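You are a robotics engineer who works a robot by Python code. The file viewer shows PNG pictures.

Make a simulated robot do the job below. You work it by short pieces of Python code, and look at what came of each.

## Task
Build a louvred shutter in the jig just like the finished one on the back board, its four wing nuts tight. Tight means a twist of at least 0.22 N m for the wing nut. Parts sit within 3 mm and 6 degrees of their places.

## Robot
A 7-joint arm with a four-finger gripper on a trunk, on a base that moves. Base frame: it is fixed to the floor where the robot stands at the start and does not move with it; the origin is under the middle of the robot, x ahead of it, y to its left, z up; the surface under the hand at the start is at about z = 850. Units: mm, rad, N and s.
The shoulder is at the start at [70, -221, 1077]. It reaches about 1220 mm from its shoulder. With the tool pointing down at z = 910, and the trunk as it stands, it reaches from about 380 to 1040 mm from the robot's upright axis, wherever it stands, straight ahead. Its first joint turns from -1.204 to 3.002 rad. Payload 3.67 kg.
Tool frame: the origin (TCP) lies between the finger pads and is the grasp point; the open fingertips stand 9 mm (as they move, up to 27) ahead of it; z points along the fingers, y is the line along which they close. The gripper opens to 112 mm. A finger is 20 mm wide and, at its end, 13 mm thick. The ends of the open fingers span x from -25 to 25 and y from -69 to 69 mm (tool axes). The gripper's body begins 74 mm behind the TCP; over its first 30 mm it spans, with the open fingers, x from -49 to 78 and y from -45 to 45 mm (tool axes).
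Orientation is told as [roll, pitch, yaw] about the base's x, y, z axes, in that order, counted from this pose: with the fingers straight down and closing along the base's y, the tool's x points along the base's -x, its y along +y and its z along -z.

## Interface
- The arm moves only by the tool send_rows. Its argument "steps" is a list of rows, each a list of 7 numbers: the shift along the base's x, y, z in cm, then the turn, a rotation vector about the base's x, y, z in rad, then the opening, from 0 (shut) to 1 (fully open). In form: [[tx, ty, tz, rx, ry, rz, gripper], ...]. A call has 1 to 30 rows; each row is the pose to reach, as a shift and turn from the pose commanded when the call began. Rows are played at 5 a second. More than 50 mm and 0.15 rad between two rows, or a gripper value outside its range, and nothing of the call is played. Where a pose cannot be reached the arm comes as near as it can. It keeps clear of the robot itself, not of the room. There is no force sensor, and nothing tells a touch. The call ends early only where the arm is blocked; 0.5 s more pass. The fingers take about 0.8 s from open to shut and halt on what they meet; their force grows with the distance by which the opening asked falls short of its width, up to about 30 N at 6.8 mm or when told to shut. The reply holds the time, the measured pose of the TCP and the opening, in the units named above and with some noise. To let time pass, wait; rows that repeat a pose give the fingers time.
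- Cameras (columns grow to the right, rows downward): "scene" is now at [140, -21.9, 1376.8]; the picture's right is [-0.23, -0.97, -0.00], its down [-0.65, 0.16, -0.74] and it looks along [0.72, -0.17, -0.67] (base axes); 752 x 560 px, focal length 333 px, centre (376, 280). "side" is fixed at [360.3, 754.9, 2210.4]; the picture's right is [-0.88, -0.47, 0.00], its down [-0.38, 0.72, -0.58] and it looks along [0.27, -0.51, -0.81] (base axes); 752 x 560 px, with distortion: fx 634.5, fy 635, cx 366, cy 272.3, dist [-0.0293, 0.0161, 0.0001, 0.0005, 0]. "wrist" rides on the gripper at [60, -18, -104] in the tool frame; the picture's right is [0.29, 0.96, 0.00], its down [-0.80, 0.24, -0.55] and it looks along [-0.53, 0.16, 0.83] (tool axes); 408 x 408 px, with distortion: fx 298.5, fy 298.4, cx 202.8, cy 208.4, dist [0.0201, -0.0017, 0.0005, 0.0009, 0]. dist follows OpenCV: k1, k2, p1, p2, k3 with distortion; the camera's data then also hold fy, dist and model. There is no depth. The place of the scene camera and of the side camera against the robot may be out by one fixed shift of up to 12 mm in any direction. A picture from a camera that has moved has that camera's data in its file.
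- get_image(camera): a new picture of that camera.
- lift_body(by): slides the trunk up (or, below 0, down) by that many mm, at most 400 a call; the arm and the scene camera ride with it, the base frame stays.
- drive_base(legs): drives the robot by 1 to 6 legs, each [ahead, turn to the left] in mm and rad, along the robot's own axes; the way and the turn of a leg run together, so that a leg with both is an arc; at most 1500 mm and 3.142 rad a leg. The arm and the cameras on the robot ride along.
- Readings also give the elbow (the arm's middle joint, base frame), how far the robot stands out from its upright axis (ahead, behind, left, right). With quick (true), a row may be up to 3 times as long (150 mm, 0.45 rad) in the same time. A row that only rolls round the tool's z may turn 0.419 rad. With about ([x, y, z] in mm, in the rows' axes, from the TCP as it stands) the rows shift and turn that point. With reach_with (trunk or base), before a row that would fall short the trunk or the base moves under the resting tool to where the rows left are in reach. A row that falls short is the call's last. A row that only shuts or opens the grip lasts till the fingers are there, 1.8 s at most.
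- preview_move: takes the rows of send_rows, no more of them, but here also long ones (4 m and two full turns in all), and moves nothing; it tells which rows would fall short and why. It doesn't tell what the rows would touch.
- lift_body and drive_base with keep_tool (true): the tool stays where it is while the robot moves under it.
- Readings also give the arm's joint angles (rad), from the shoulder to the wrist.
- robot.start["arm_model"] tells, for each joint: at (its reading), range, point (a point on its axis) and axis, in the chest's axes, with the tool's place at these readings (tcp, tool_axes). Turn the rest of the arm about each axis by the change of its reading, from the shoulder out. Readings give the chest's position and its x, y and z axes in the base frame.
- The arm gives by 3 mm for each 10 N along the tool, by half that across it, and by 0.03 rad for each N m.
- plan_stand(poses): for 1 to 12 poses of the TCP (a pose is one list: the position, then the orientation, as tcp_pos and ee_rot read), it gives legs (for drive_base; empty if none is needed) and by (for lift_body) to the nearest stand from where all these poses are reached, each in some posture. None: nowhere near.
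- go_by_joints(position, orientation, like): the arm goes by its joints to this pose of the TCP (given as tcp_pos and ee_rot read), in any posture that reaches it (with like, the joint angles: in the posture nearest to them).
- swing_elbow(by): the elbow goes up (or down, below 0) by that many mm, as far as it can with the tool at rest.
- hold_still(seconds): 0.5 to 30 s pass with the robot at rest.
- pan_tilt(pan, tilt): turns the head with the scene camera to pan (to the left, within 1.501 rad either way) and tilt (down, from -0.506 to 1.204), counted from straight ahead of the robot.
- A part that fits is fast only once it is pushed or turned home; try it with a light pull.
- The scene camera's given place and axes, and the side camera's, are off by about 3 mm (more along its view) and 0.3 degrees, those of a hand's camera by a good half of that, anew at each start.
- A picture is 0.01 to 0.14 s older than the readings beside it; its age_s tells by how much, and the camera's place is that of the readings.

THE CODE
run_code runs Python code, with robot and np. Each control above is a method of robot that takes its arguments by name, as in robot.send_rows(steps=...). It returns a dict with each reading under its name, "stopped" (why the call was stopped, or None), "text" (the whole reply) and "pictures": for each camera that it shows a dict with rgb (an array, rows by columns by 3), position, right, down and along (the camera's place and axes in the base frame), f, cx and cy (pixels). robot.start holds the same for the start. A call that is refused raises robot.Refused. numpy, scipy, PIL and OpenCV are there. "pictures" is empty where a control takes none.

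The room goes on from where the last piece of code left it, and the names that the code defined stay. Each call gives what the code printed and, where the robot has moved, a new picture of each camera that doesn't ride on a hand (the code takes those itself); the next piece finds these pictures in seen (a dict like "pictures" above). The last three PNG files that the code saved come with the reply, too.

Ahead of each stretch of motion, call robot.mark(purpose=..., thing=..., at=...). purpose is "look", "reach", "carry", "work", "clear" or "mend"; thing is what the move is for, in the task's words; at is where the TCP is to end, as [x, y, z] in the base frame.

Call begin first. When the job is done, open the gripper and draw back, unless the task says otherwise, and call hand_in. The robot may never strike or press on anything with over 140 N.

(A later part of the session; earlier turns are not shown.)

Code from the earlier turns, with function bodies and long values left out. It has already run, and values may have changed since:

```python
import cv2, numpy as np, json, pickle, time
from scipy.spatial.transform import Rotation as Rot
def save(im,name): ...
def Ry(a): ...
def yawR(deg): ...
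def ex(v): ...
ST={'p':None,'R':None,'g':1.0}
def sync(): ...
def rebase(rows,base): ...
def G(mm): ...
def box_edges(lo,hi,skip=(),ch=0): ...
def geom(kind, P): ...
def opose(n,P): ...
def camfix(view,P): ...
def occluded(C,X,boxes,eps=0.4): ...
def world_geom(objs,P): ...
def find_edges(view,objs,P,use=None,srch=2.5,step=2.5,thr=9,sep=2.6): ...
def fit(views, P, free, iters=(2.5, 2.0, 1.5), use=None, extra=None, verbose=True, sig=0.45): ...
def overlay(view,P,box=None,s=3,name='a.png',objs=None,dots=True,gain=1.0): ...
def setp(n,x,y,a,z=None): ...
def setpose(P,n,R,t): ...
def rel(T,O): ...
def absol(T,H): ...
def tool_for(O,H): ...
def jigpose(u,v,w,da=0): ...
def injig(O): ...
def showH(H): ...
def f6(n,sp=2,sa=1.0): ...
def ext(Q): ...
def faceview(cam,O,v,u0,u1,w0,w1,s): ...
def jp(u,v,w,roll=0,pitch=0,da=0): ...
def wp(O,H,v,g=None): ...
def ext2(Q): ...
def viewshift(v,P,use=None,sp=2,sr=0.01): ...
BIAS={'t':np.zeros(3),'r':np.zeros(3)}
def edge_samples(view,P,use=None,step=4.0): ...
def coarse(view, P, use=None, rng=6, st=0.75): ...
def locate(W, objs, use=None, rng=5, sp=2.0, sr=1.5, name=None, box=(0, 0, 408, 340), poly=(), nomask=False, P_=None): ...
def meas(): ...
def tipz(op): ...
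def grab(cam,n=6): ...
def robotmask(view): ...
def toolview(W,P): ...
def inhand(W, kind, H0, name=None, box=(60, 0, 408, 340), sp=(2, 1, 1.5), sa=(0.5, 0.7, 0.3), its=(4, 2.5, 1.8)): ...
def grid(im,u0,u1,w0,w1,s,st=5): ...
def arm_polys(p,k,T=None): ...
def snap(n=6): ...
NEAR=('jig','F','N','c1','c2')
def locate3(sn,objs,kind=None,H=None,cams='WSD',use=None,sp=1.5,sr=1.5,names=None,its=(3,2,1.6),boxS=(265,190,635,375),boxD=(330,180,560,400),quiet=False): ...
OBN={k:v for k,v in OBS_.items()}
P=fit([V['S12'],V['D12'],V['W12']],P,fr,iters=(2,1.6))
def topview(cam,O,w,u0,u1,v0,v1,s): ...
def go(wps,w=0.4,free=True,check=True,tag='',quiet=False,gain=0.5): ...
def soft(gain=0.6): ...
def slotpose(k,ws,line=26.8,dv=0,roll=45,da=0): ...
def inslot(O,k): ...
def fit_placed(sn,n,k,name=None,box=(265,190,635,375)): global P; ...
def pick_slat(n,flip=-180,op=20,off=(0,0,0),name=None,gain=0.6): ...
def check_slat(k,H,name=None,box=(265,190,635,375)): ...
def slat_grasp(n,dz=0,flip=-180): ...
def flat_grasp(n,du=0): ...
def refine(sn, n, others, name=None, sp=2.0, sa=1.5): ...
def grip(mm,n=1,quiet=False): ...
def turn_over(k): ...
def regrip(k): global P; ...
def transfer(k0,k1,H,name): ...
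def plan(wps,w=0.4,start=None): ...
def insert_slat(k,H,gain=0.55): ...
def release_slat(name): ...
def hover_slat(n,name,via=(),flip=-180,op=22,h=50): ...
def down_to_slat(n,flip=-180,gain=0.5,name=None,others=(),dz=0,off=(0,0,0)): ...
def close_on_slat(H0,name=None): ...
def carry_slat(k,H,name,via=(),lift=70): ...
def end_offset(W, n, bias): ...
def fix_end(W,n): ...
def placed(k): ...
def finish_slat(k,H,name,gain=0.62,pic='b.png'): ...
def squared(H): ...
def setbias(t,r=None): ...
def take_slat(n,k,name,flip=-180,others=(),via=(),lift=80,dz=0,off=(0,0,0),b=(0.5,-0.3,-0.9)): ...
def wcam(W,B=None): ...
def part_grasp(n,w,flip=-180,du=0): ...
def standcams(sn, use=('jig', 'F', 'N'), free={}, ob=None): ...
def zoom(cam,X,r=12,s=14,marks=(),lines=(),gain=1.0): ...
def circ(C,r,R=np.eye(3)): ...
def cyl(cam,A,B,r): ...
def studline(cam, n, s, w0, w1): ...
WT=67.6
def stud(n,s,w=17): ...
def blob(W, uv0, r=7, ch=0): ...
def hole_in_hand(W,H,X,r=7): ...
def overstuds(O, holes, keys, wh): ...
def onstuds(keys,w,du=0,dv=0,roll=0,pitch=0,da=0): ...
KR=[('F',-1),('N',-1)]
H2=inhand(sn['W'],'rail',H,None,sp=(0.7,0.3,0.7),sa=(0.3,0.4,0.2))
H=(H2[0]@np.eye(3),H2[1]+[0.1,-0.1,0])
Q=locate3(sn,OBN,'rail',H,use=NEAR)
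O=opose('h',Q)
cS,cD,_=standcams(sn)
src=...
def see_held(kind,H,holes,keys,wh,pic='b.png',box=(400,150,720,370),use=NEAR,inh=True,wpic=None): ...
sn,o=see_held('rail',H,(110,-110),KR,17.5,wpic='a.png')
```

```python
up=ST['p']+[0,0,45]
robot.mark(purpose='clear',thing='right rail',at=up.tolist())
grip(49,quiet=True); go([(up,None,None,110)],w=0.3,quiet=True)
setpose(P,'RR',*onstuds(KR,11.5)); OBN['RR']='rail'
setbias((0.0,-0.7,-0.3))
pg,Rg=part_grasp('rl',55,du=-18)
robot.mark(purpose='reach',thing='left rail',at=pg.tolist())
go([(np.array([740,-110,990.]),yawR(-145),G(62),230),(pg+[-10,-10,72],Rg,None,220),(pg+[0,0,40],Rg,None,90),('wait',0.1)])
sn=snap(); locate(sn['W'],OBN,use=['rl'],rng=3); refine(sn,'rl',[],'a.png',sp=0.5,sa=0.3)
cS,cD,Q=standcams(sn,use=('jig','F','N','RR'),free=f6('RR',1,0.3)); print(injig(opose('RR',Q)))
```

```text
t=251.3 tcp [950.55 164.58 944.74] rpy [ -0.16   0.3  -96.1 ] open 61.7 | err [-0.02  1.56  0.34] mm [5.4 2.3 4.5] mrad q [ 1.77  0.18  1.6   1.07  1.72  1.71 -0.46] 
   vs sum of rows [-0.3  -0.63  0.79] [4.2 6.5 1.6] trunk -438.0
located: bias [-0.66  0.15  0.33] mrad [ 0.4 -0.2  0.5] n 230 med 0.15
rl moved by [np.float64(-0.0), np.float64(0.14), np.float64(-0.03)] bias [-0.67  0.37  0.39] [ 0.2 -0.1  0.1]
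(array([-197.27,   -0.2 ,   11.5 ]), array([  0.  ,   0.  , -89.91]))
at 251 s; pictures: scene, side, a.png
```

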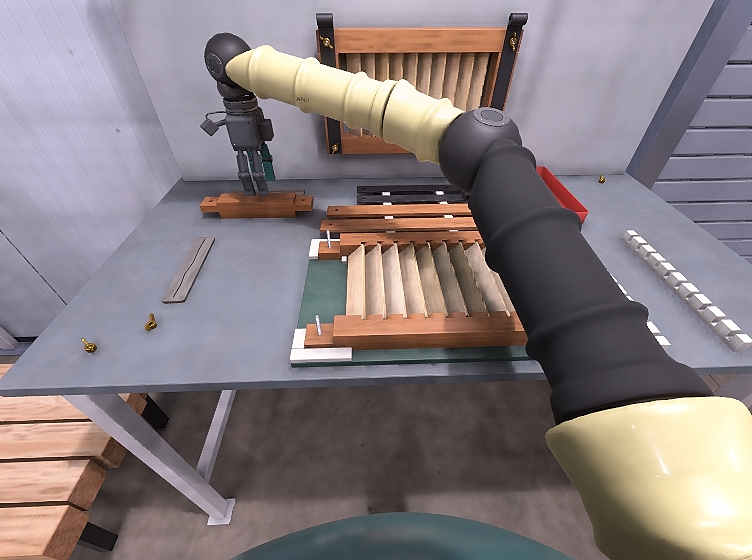

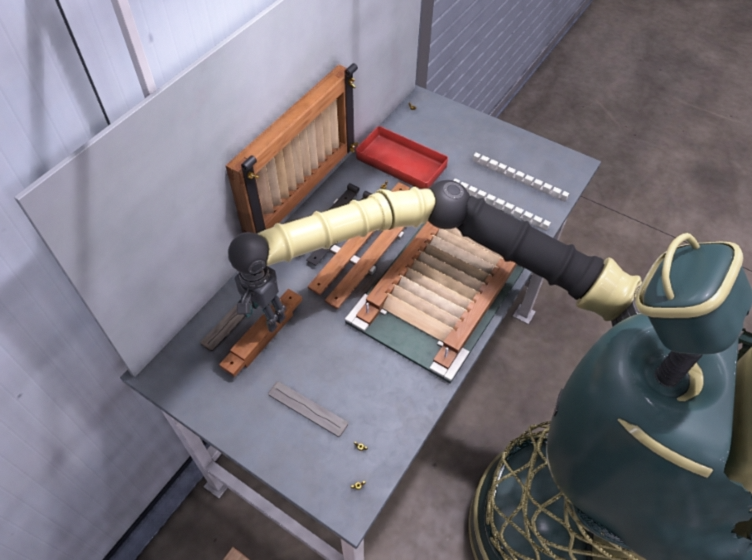

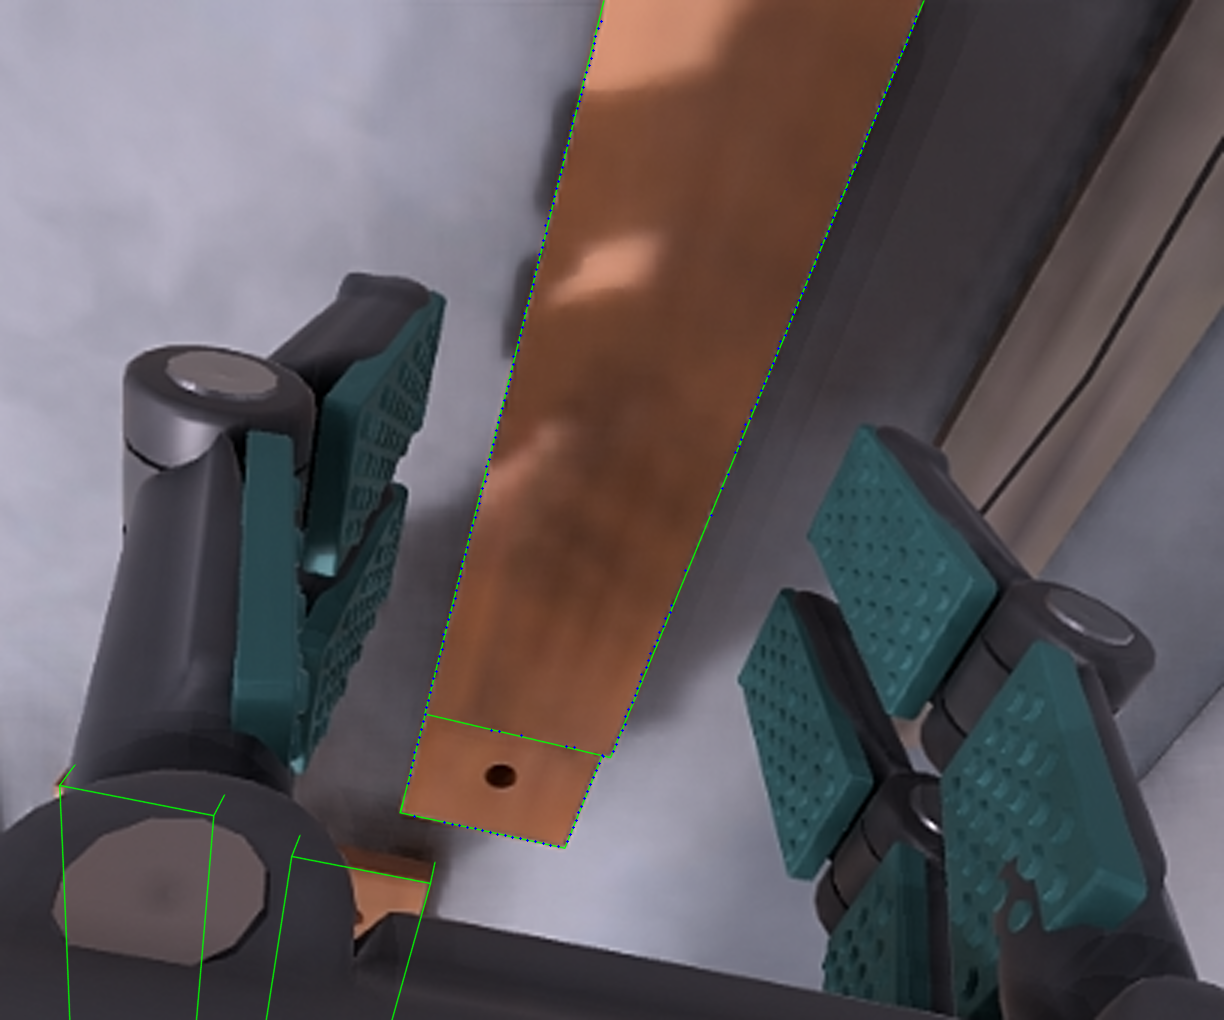

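```python
soft(0.7); pg,Rg=part_grasp('rl',55,du=-20)
go([(pg+[0,0,18],Rg,None,60),(pg,Rg,None,45),('wait',0.1)],w=0.3)
W=grab('wrist',6); locate(W,OBN,use=['rl'],rng=0,sp=1.0); H0=rel(meas()[:2],opose('rl',P)); showH(H0)
assert abs(H0[1][1])<2.5
r=grip(0); W=grab('wrist',8); assert 41<r['opening']<45
H=inhand(W,'rail',(np.diag([1.,-1,-1]),np.array([H0[1][0],0,H0[1][2]])),None,sp=(1,0.4,1.0),sa=(0.4,0.4,0.3))
d=hole_in_hand(W,H,[-110,0,P['rT1']])
e=Rot.from_matrix(H[0]).as_euler('xyz',degrees=True)
H=(Rot.from_euler('xyz',[180,0.6*e[1],0.0],degrees=True).as_matrix(),np.array([H[1][0],0.2,H[1][2]+0.4]))
OBN.pop('rl'); soft(0.5); setbias((1.5,0.0,0.5)); KL=[('F',1),('N',1)]
robot.mark(purpose='carry',thing='left rail',at=tool_for(onstuds(KL,11),H)[0].tolist())
go([(ST['p']+[0,0,25],None,None,70),(ST['p']+[-15,0,80],None,None,130),(np.array([800,110,995.]),yawR(-140),None,200),wp(onstuds(KL,84),H,170),wp(onstuds(KL,68),H,80),wp(onstuds(KL,55),H,45),('wait',0.2)])
sn=snap(); H2=inhand(sn['W'],'rail',H,None,sp=(0.7,0.3,0.7),sa=(0.3,0.4,0.2)); hole_in_hand(sn['W'],H2,[-110,0,P['rT1']]); H=H2
Q=locate3(sn,OBN,'rail',H,use=NEAR,names=('a.png','b.png',None),boxS=(230,170,500,390)); overstuds(opose('h',Q),(110,-110),KL,17.5);
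```

```text
t=252.6 tcp [949.87 161.89 903.69] rpy [ -0.03   0.3  -96.7 ] open 61.7 | err [-0.47  0.71 -0.72] mm [ 5.2 -0.1 -5.5] mrad q [ 1.73  0.2   1.57  1.1   1.7   1.67 -0.44] 
   vs sum of rows [-0.57 -0.7  -0.24] [ 7.8  5.8 -5.3] trunk -438.0
located: bias [-0.14  0.98  1.34] mrad [ 0.1 -0.2  1.6] n 223 med 0.14
in hand: t [18.4   0.04 55.32] rot [179.98  -0.29  -0.23]
t=253.6 tcp [950.5  162.25 906.15] rpy [ -0.03  -0.21 -96.4 ] open 43.0 q [ 1.73  0.2   1.57  1.1   1.7   1.68 -0.45] 
n 144 in hand: t [18.87  0.23 55.42] rot [-179.98   -0.08   -0.01]
hole seen off the model by [0.72 0.16 0.  ] area 78
t=257.9 tcp [623.34  30.74 961.37] rpy [ -0.03  -0.07 174.13] open 43.0 | err [0.2  0.76 1.15] mm [ 0.8  2.1 -1.9] mrad q [1.95 0.64 1.56 2.1  1.94 1.6  1.67] 
   vs sum of rows [-0.35 -0.73  1.56] [ 7.   1.2 -1.7] trunk -438.0
n 156 in hand: t [18.08  0.32 55.83] rot [-179.97    0.25   -0.16]
hole seen off the model by [ 0.4   0.01 -0.  ] area 82
located: bias [2.66 0.69 1.37] mrad [-0.8 -0.4 -1. ] n [65, 948, 417] sd [0.25 0.25 0.26 1.14 1.27 1.  ]
holes - studs {('F', 1): [1.4, -0.1, 7.3], ('N', 1): [1.4, -0.4, 6.5]} roll 0.02
at 258 s; pictures: scene, side, a.png, b.png
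```

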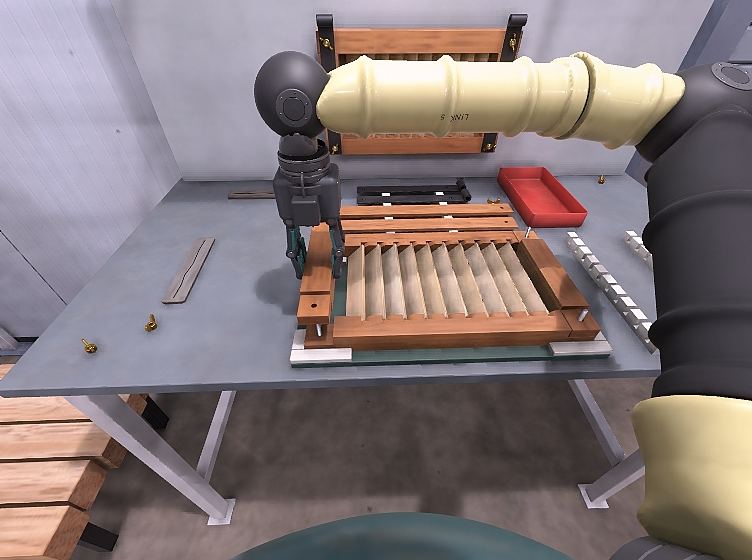

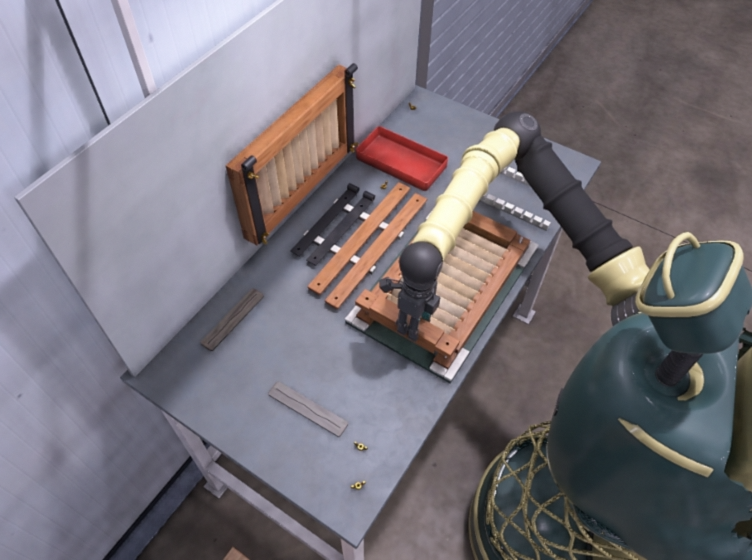

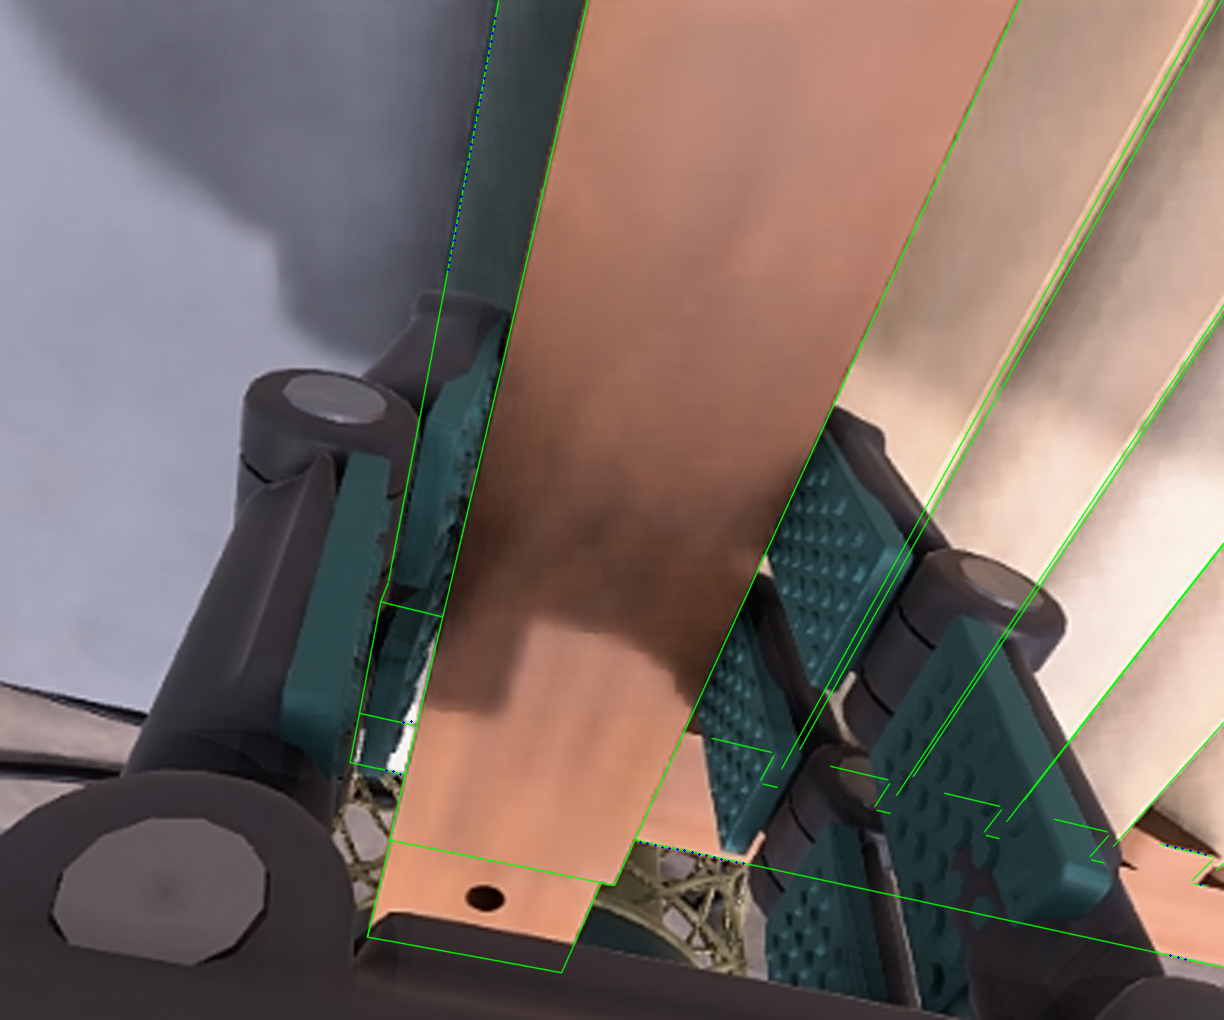

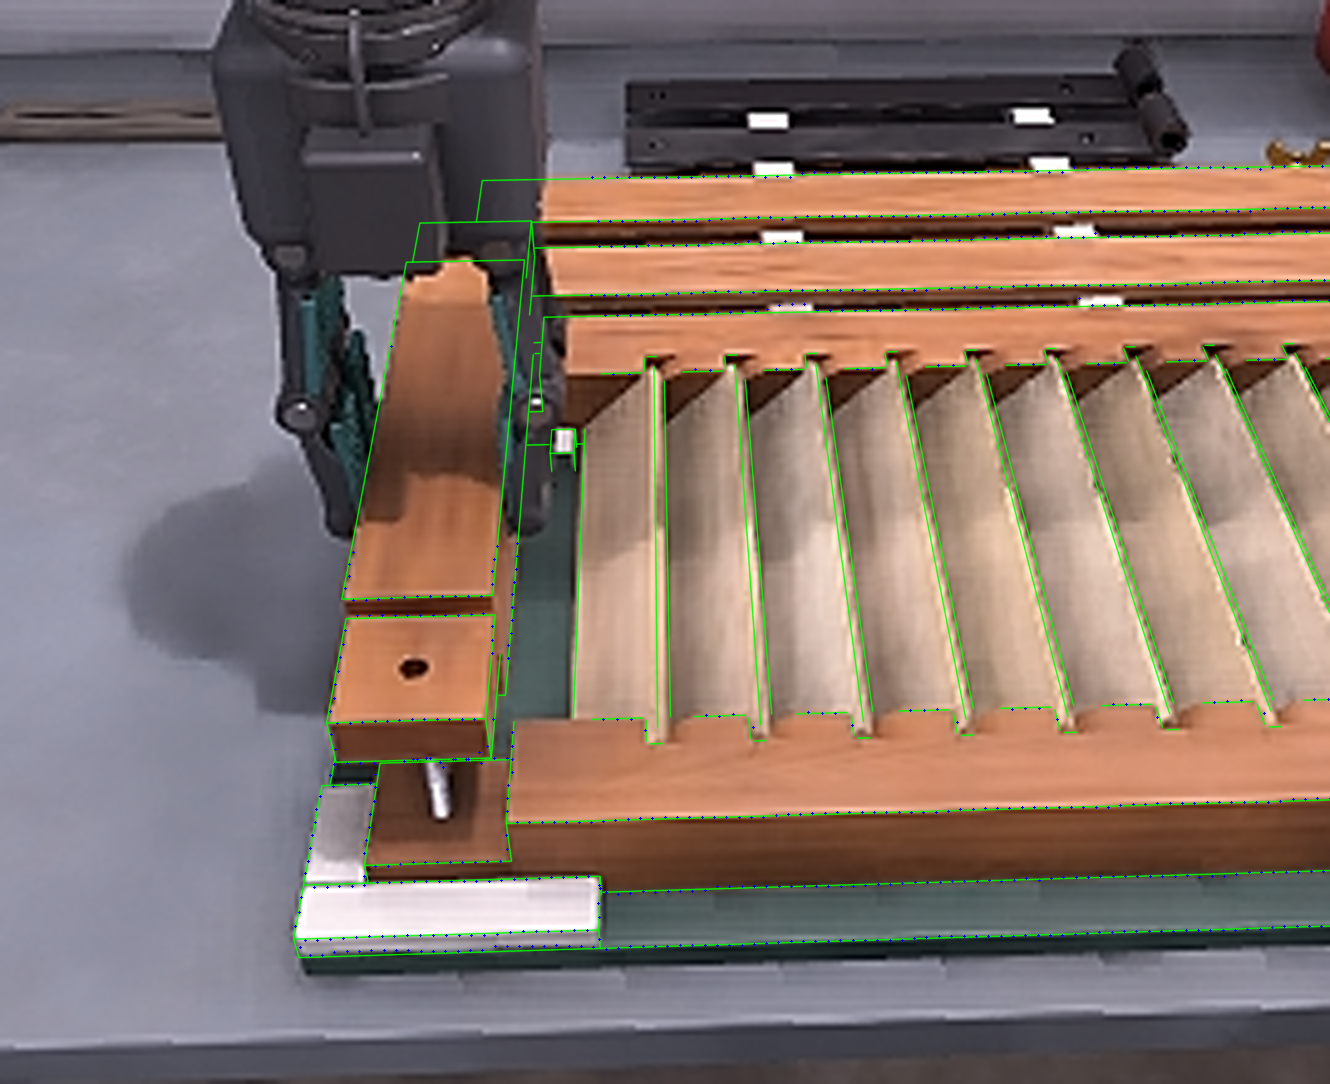

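```python
soft(0.8); BX=(230,170,500,390)
go([wp(onstuds(KL,54),H,15),wp(onstuds(KL,44),H,20),('wait',0.1)],w=0.2)
sn,o=see_held('rail',H,(110,-110),KL,17.5,box=BX)
assert (o[:,2]<-4).all()
soft(0.7)
go([wp(onstuds(KL,36,du=0.5),H,25),wp(onstuds(KL,22,du=0.5),H,30),wp(onstuds(KL,10.8,du=0.3),H,25),('wait',0.1)],w=0.2)
sn,o=see_held('rail',H,(110,-110),KL,17.5,wpic='a.png',box=BX); print('rail underside at',o[:,2]+WT-17.5)
```

```text
t=259.4 tcp [625.24  30.39 949.87] rpy [  0.05  -0.06 173.96] open 43.0 | err [1.   0.32 0.55] mm [-0.7 -3.2 -2. ] mrad q [1.93 0.64 1.56 2.11 1.92 1.6  1.68] 
   vs sum of rows [ 0.38 -0.7   1.7 ] [ 6.3 -2.3 -3.2] trunk -438.0
n 166 in hand: t [17.27  0.27 56.54] rot [-180.      0.03   -0.22]
located: bias [2.28 0.81 0.82] mrad [0.3 0.1 0.3] n [67, 937, 424] sd [0.24 0.23 0.25 1.09 1.24 0.95]
holes - studs {('F', 1): [0.4, -0.5, -5.8], ('N', 1): [0.6, -0.8, -6.3]} roll 0.04
t=261.1 tcp [623.73  30.18 919.3 ] rpy [  0.55   0.78 174.09] open 43.0 | err [-0.54 -0.19  3.18] mm [-10.9 -16.9   0.2] mrad q [1.91 0.64 1.52 2.14 1.87 1.57 1.69] 
   vs sum of rows [-0.35 -1.02  4.88] [ -4.7 -18.4  -2.7] trunk -438.0
n 119 in hand: t [16.96 -0.03 53.48] rot [179.67  -0.3   -0.23]
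located: bias [2.39 0.52 2.72] mrad [-0.  -0.9  2.5] n [65, 901, 410] sd [0.26 0.25 0.27 1.32 1.37 0.93]
holes - studs {('F', 1): [-0.2, -0.2, -31.8], ('N', 1): [-0.8, -0.5, -35.9]} roll -0.53
rail underside at [18.3  14.15]
at 261 s; pictures: scene, side, a.png, b.png
```

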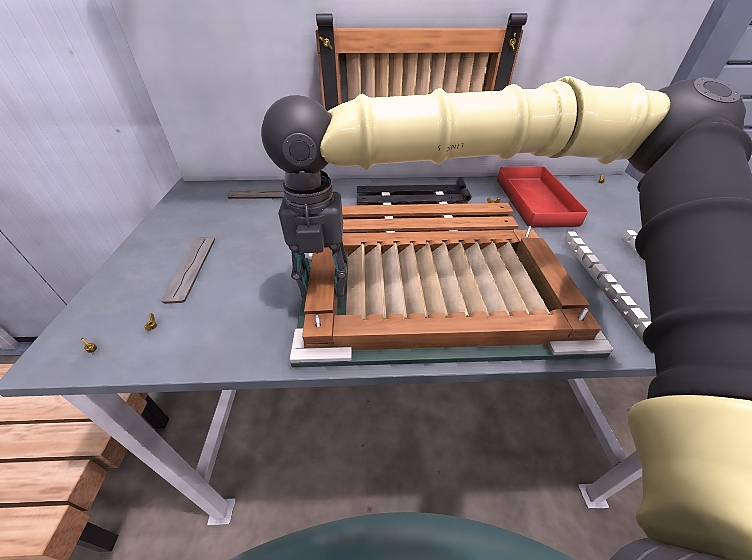

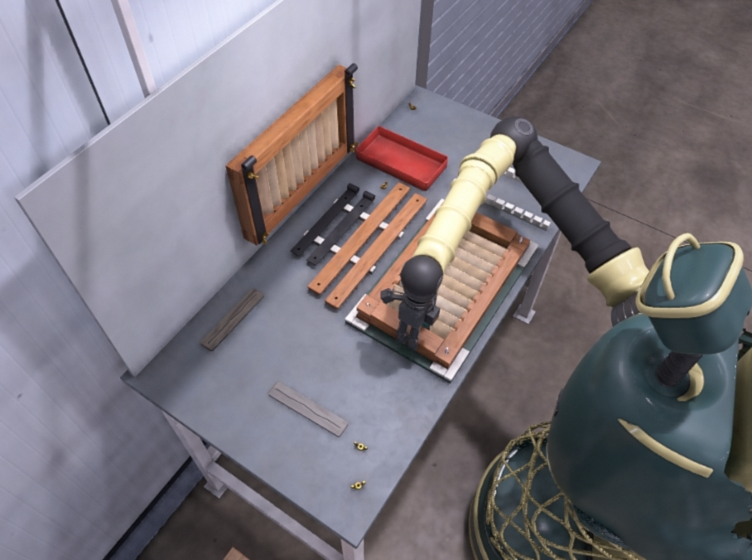

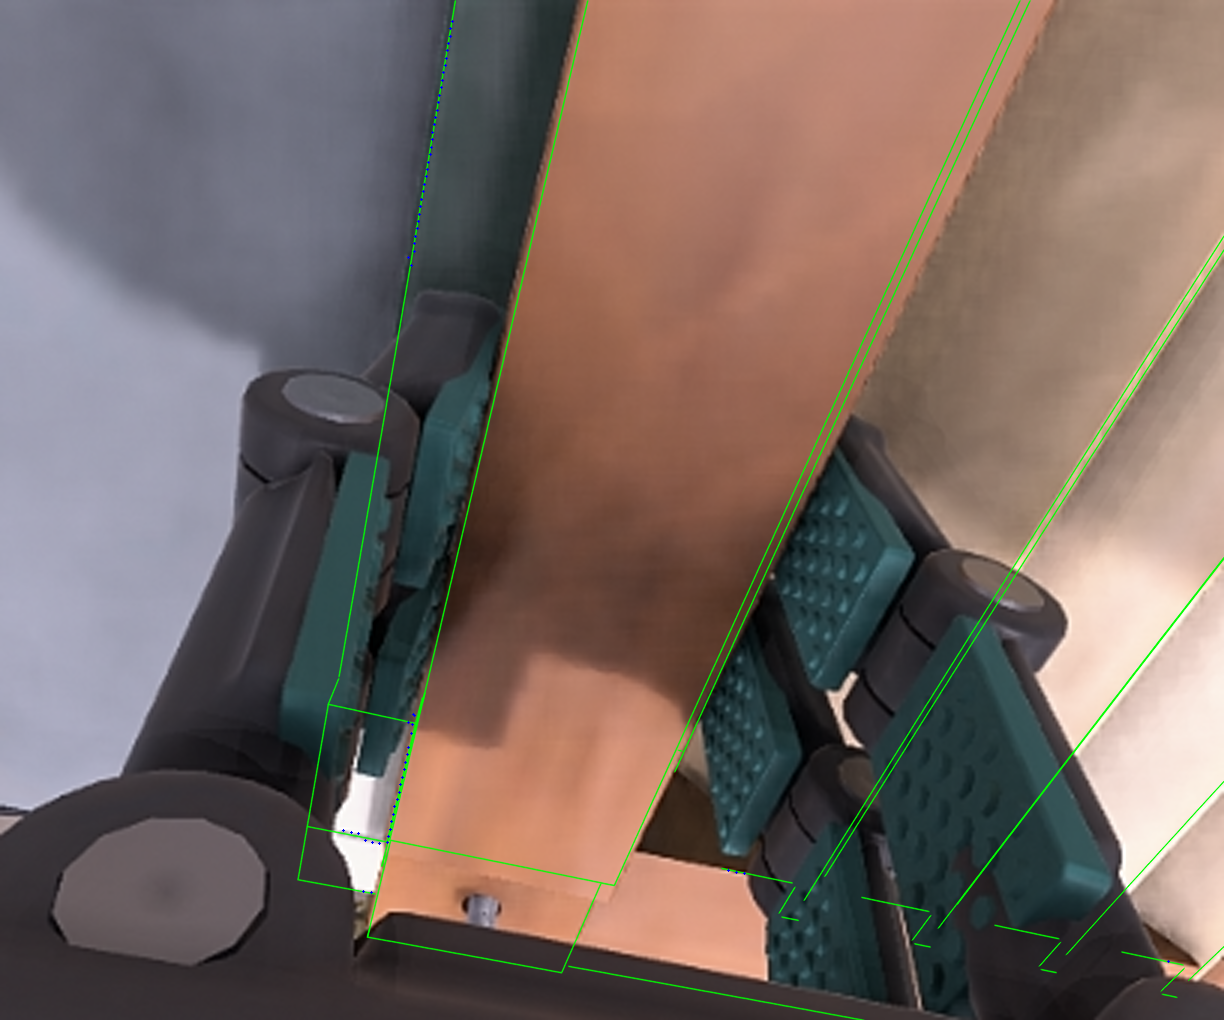

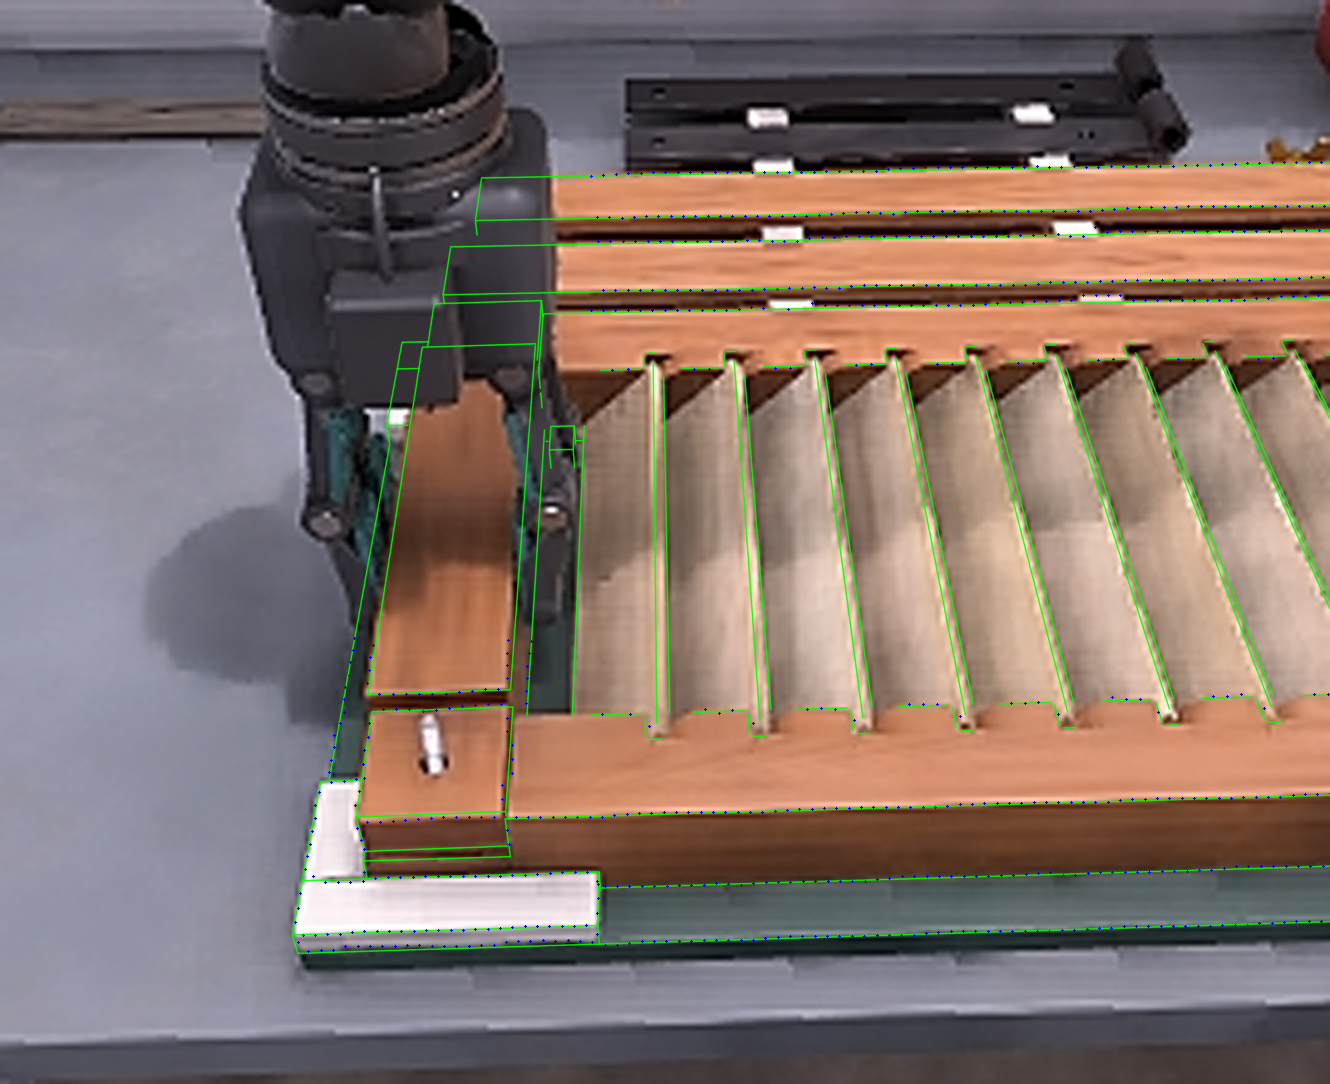

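```python
Ht=(Ry(np.radians(0))@H[0],H[1].copy())
best=None
for pit,dz in((0,-3),(2,-4),(-2,-4),(3,-5),(-3,-5)):
    Hq=inhand(sn['W'],'rail',(Ry(np.radians(pit))@H[0],H[1]+[0,0,dz]),None,sp=(1.5,0.5,3),sa=(0.5,2,0.3))
ob=dict(OBN); ob['h']='rail'
sn['D']=grab('side',8)
cS,cD,Q=standcams(sn)
save(np.hstack([zoom(cD,stud('F',1,25),r=30,s=11),zoom(cD,stud('N',1,25),r=30,s=11)]),'b.png')
```

```text
n 177 in hand: t [19.4   0.16 48.42] rot [179.5    2.73  -0.12]
n 175 in hand: t [19.48  0.17 48.37] rot [179.48   2.71  -0.14]
n 174 in hand: t [19.66  0.16 48.29] rot [179.5    2.63  -0.12]
n 175 in hand: t [19.53  0.16 48.3 ] rot [179.5    2.73  -0.14]
n 167 in hand: t [15.47 -0.07 48.16] rot [179.82   2.33  -0.11]
at 261 s; pictures: b.png
```

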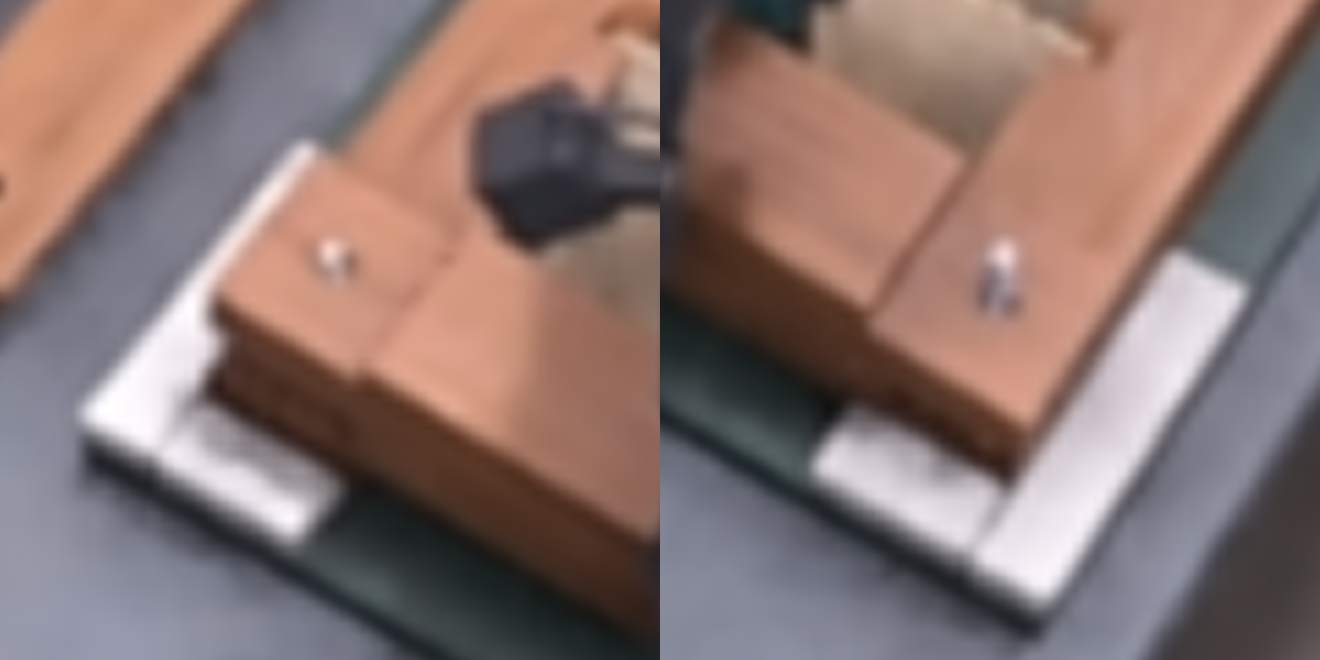

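```python
Hq=inhand(sn['W'],'rail',(Ry(np.radians(2.3))@H[0],H[1]+[0,0,-7.5]),'a.png',sp=(1.0,0.5,3),sa=(0.5,2,0.3)); hole_in_hand(sn['W'],Hq,[-110,0,P['rT1']])
Q=locate3(sn,OBN,'rail',Hq,use=NEAR,names=(None,'b.png','c.png'),boxS=BX,boxD=(335,265,485,395)); O=opose('h',Q); o=overstuds(O,(110,-110),KL,17.5); print('rail underside at',o[:,2]+WT-17.5)
for X in([88.9,21.7,0],[88.9,-21.7,0],[-88.9,21.7,0],[-88.9,-21.7,0],[90,-21.7,17.5],[129,-21.7,17.5],[-129,-21.7,17.5]):
    Rj,tj=opose('jig',P); print(X,np.round(Rj.T@(O[1]+O[0]@np.array(X,float)-tj),1))
```

```text
n 176 in hand: t [18.89  0.13 48.55] rot [179.53   3.03  -0.14]
hole seen off the model by [ 0.78  3.02 -0.02] area 14
located: bias [1.69 0.74 1.81] mrad [ 0.5 -1.   1.1] n [45, 893, 421] sd [0.24 0.24 0.25 1.36 1.33 1.08]
holes - studs {('F', 1): [0.2, 0.9, -20.1], ('N', 1): [-0.1, 0.1, -34.9]} roll -1.01
rail underside at [29.98 15.16]
[88.9, 21.7, 0] [219.4 -89.3  28.2]
[88.9, -21.7, 0] [176.  -89.3  29. ]
[-88.9, 21.7, 0] [219.1  88.1  16.2]
[-88.9, -21.7, 0] [175.7  88.1  17. ]
[90, -21.7, 17.5] [176.3 -89.2  46.5]
[129, -21.7, 17.5] [ 176.4 -128.1   49.1]
[-129, -21.7, 17.5] [176.  129.3  31.8]
at 261 s; pictures: a.png, b.png, c.png
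```

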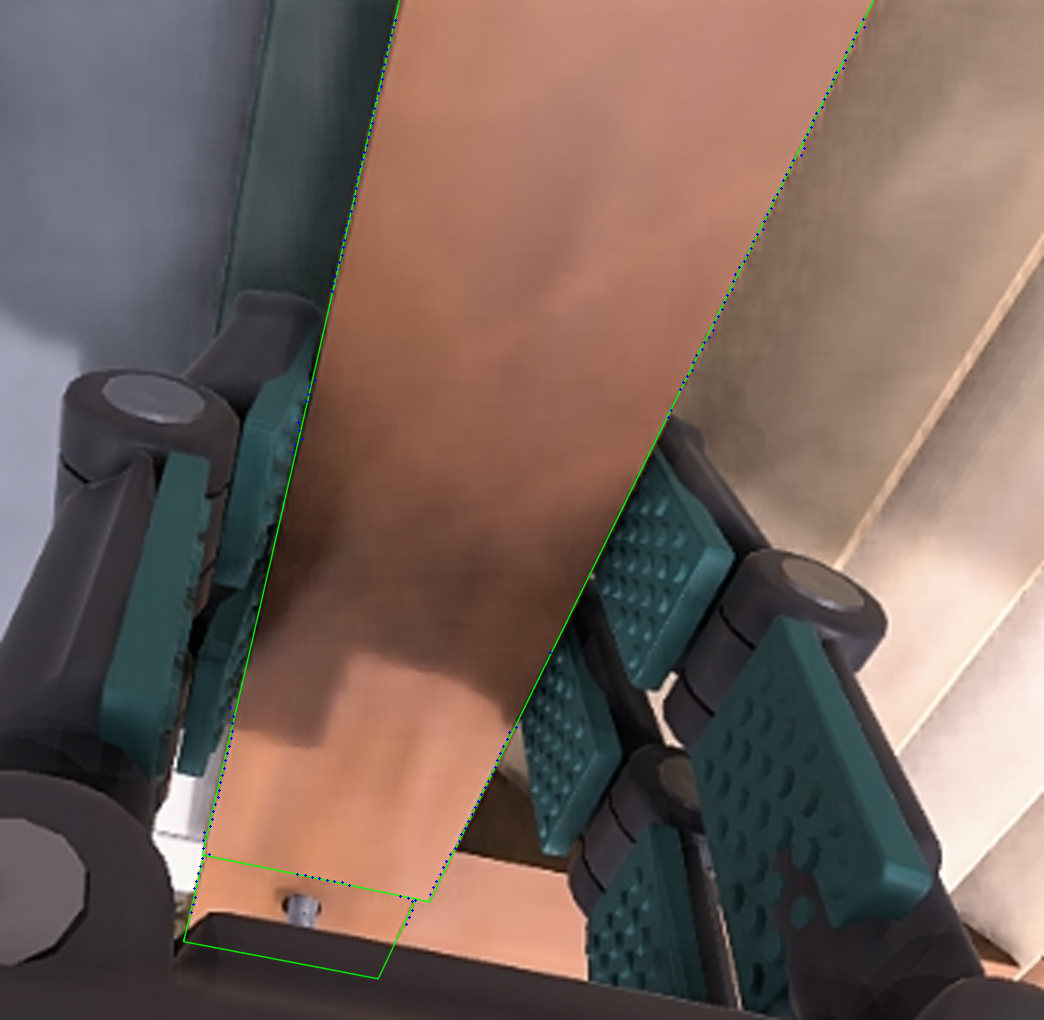

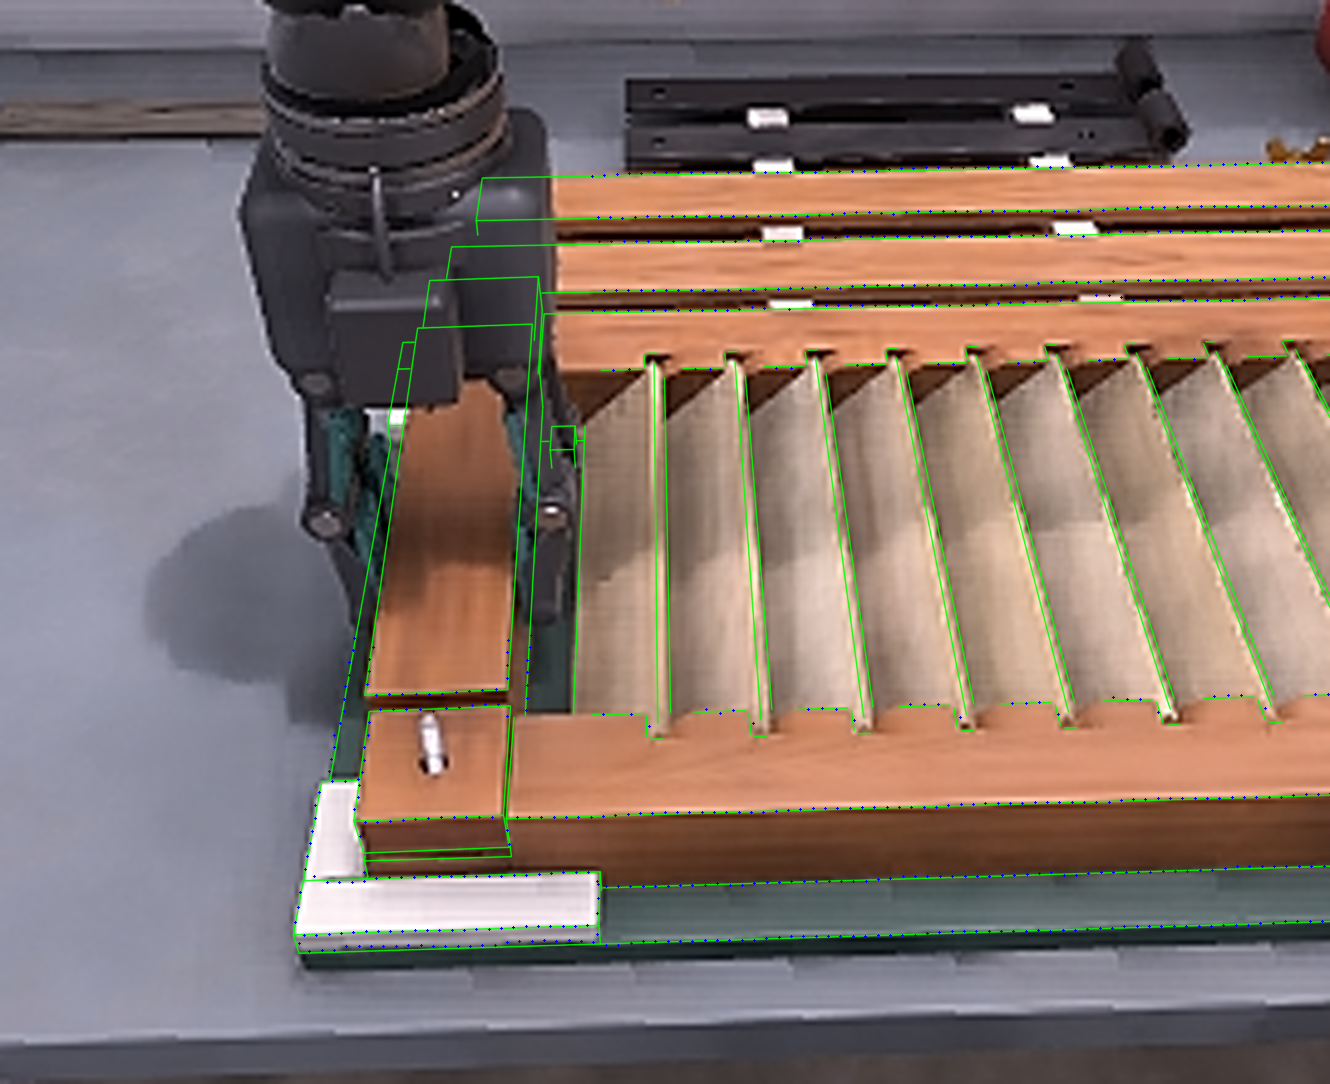

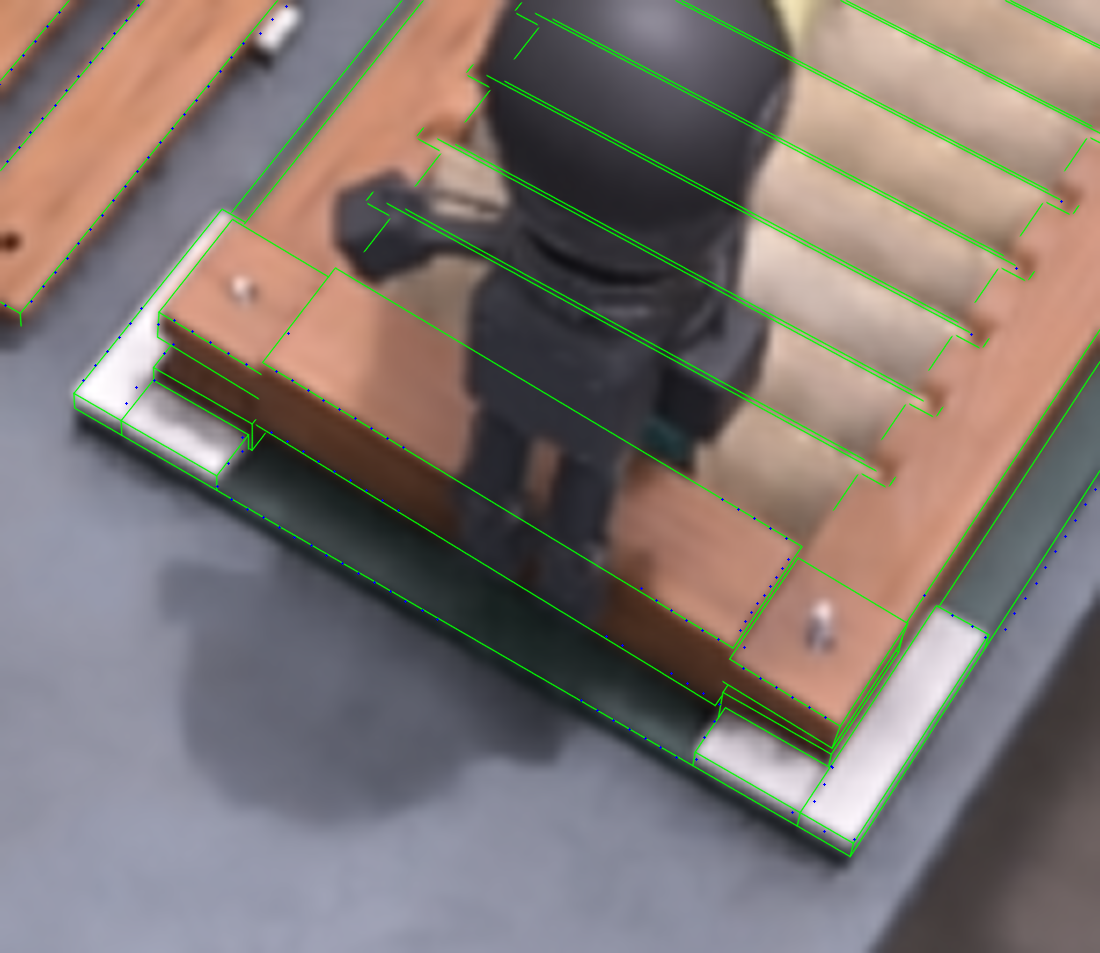

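```python
H=Hq
robot.mark(purpose='mend',thing='left rail',at=tool_for(onstuds(KL,11),H)[0].tolist())
BIAS['t']=np.array([2.28,0.81,0.82]); BIAS['r']=np.zeros(3)
go([wp(onstuds(KL,31.5,du=1.0,dv=0.3),H,18),('wait',0.1)],w=0.08)
sn=snap(); H=inhand(sn['W'],'rail',H,None,sp=(1.0,0.3,1),sa=(0.3,0.7,0.2))
Q=locate3(sn,OBN,'rail',H,use=NEAR,names=('a.png','b.png',None),boxS=BX); O=opose('h',Q); o=overstuds(O,(110,-110),KL,17.5); print('rail underside at',o[:,2]+WT-17.5)
```

```text
t=262.3 tcp [625.65  27.96 928.96] rpy [ -0.17  -2.86 174.08] open 43.0 | err [ 0.13 -2.34 -1.43] mm [-5.4 -2.4 -0.6] mrad q [1.91 0.65 1.54 2.11 1.94 1.58 1.66] 
   vs sum of rows [ 0.32 -3.18  0.28] [ 0.9 -3.8 -3.6] trunk -438.0
n 161 in hand: t [18.72  0.2  48.43] rot [179.48   3.75  -0.2 ]
located: bias [3.04 1.18 2.06] mrad [-0.6  0.5  0.1] n [69, 911, 426] sd [0.24 0.24 0.24 1.24 1.28 1.  ]
holes - studs {('F', 1): [-1.1, -0.3, -17.0], ('N', 1): [-1.2, -0.6, -20.3]} roll -0.38
rail underside at [33.13 29.81]
at 262 s; pictures: scene, side, a.png, b.png
```

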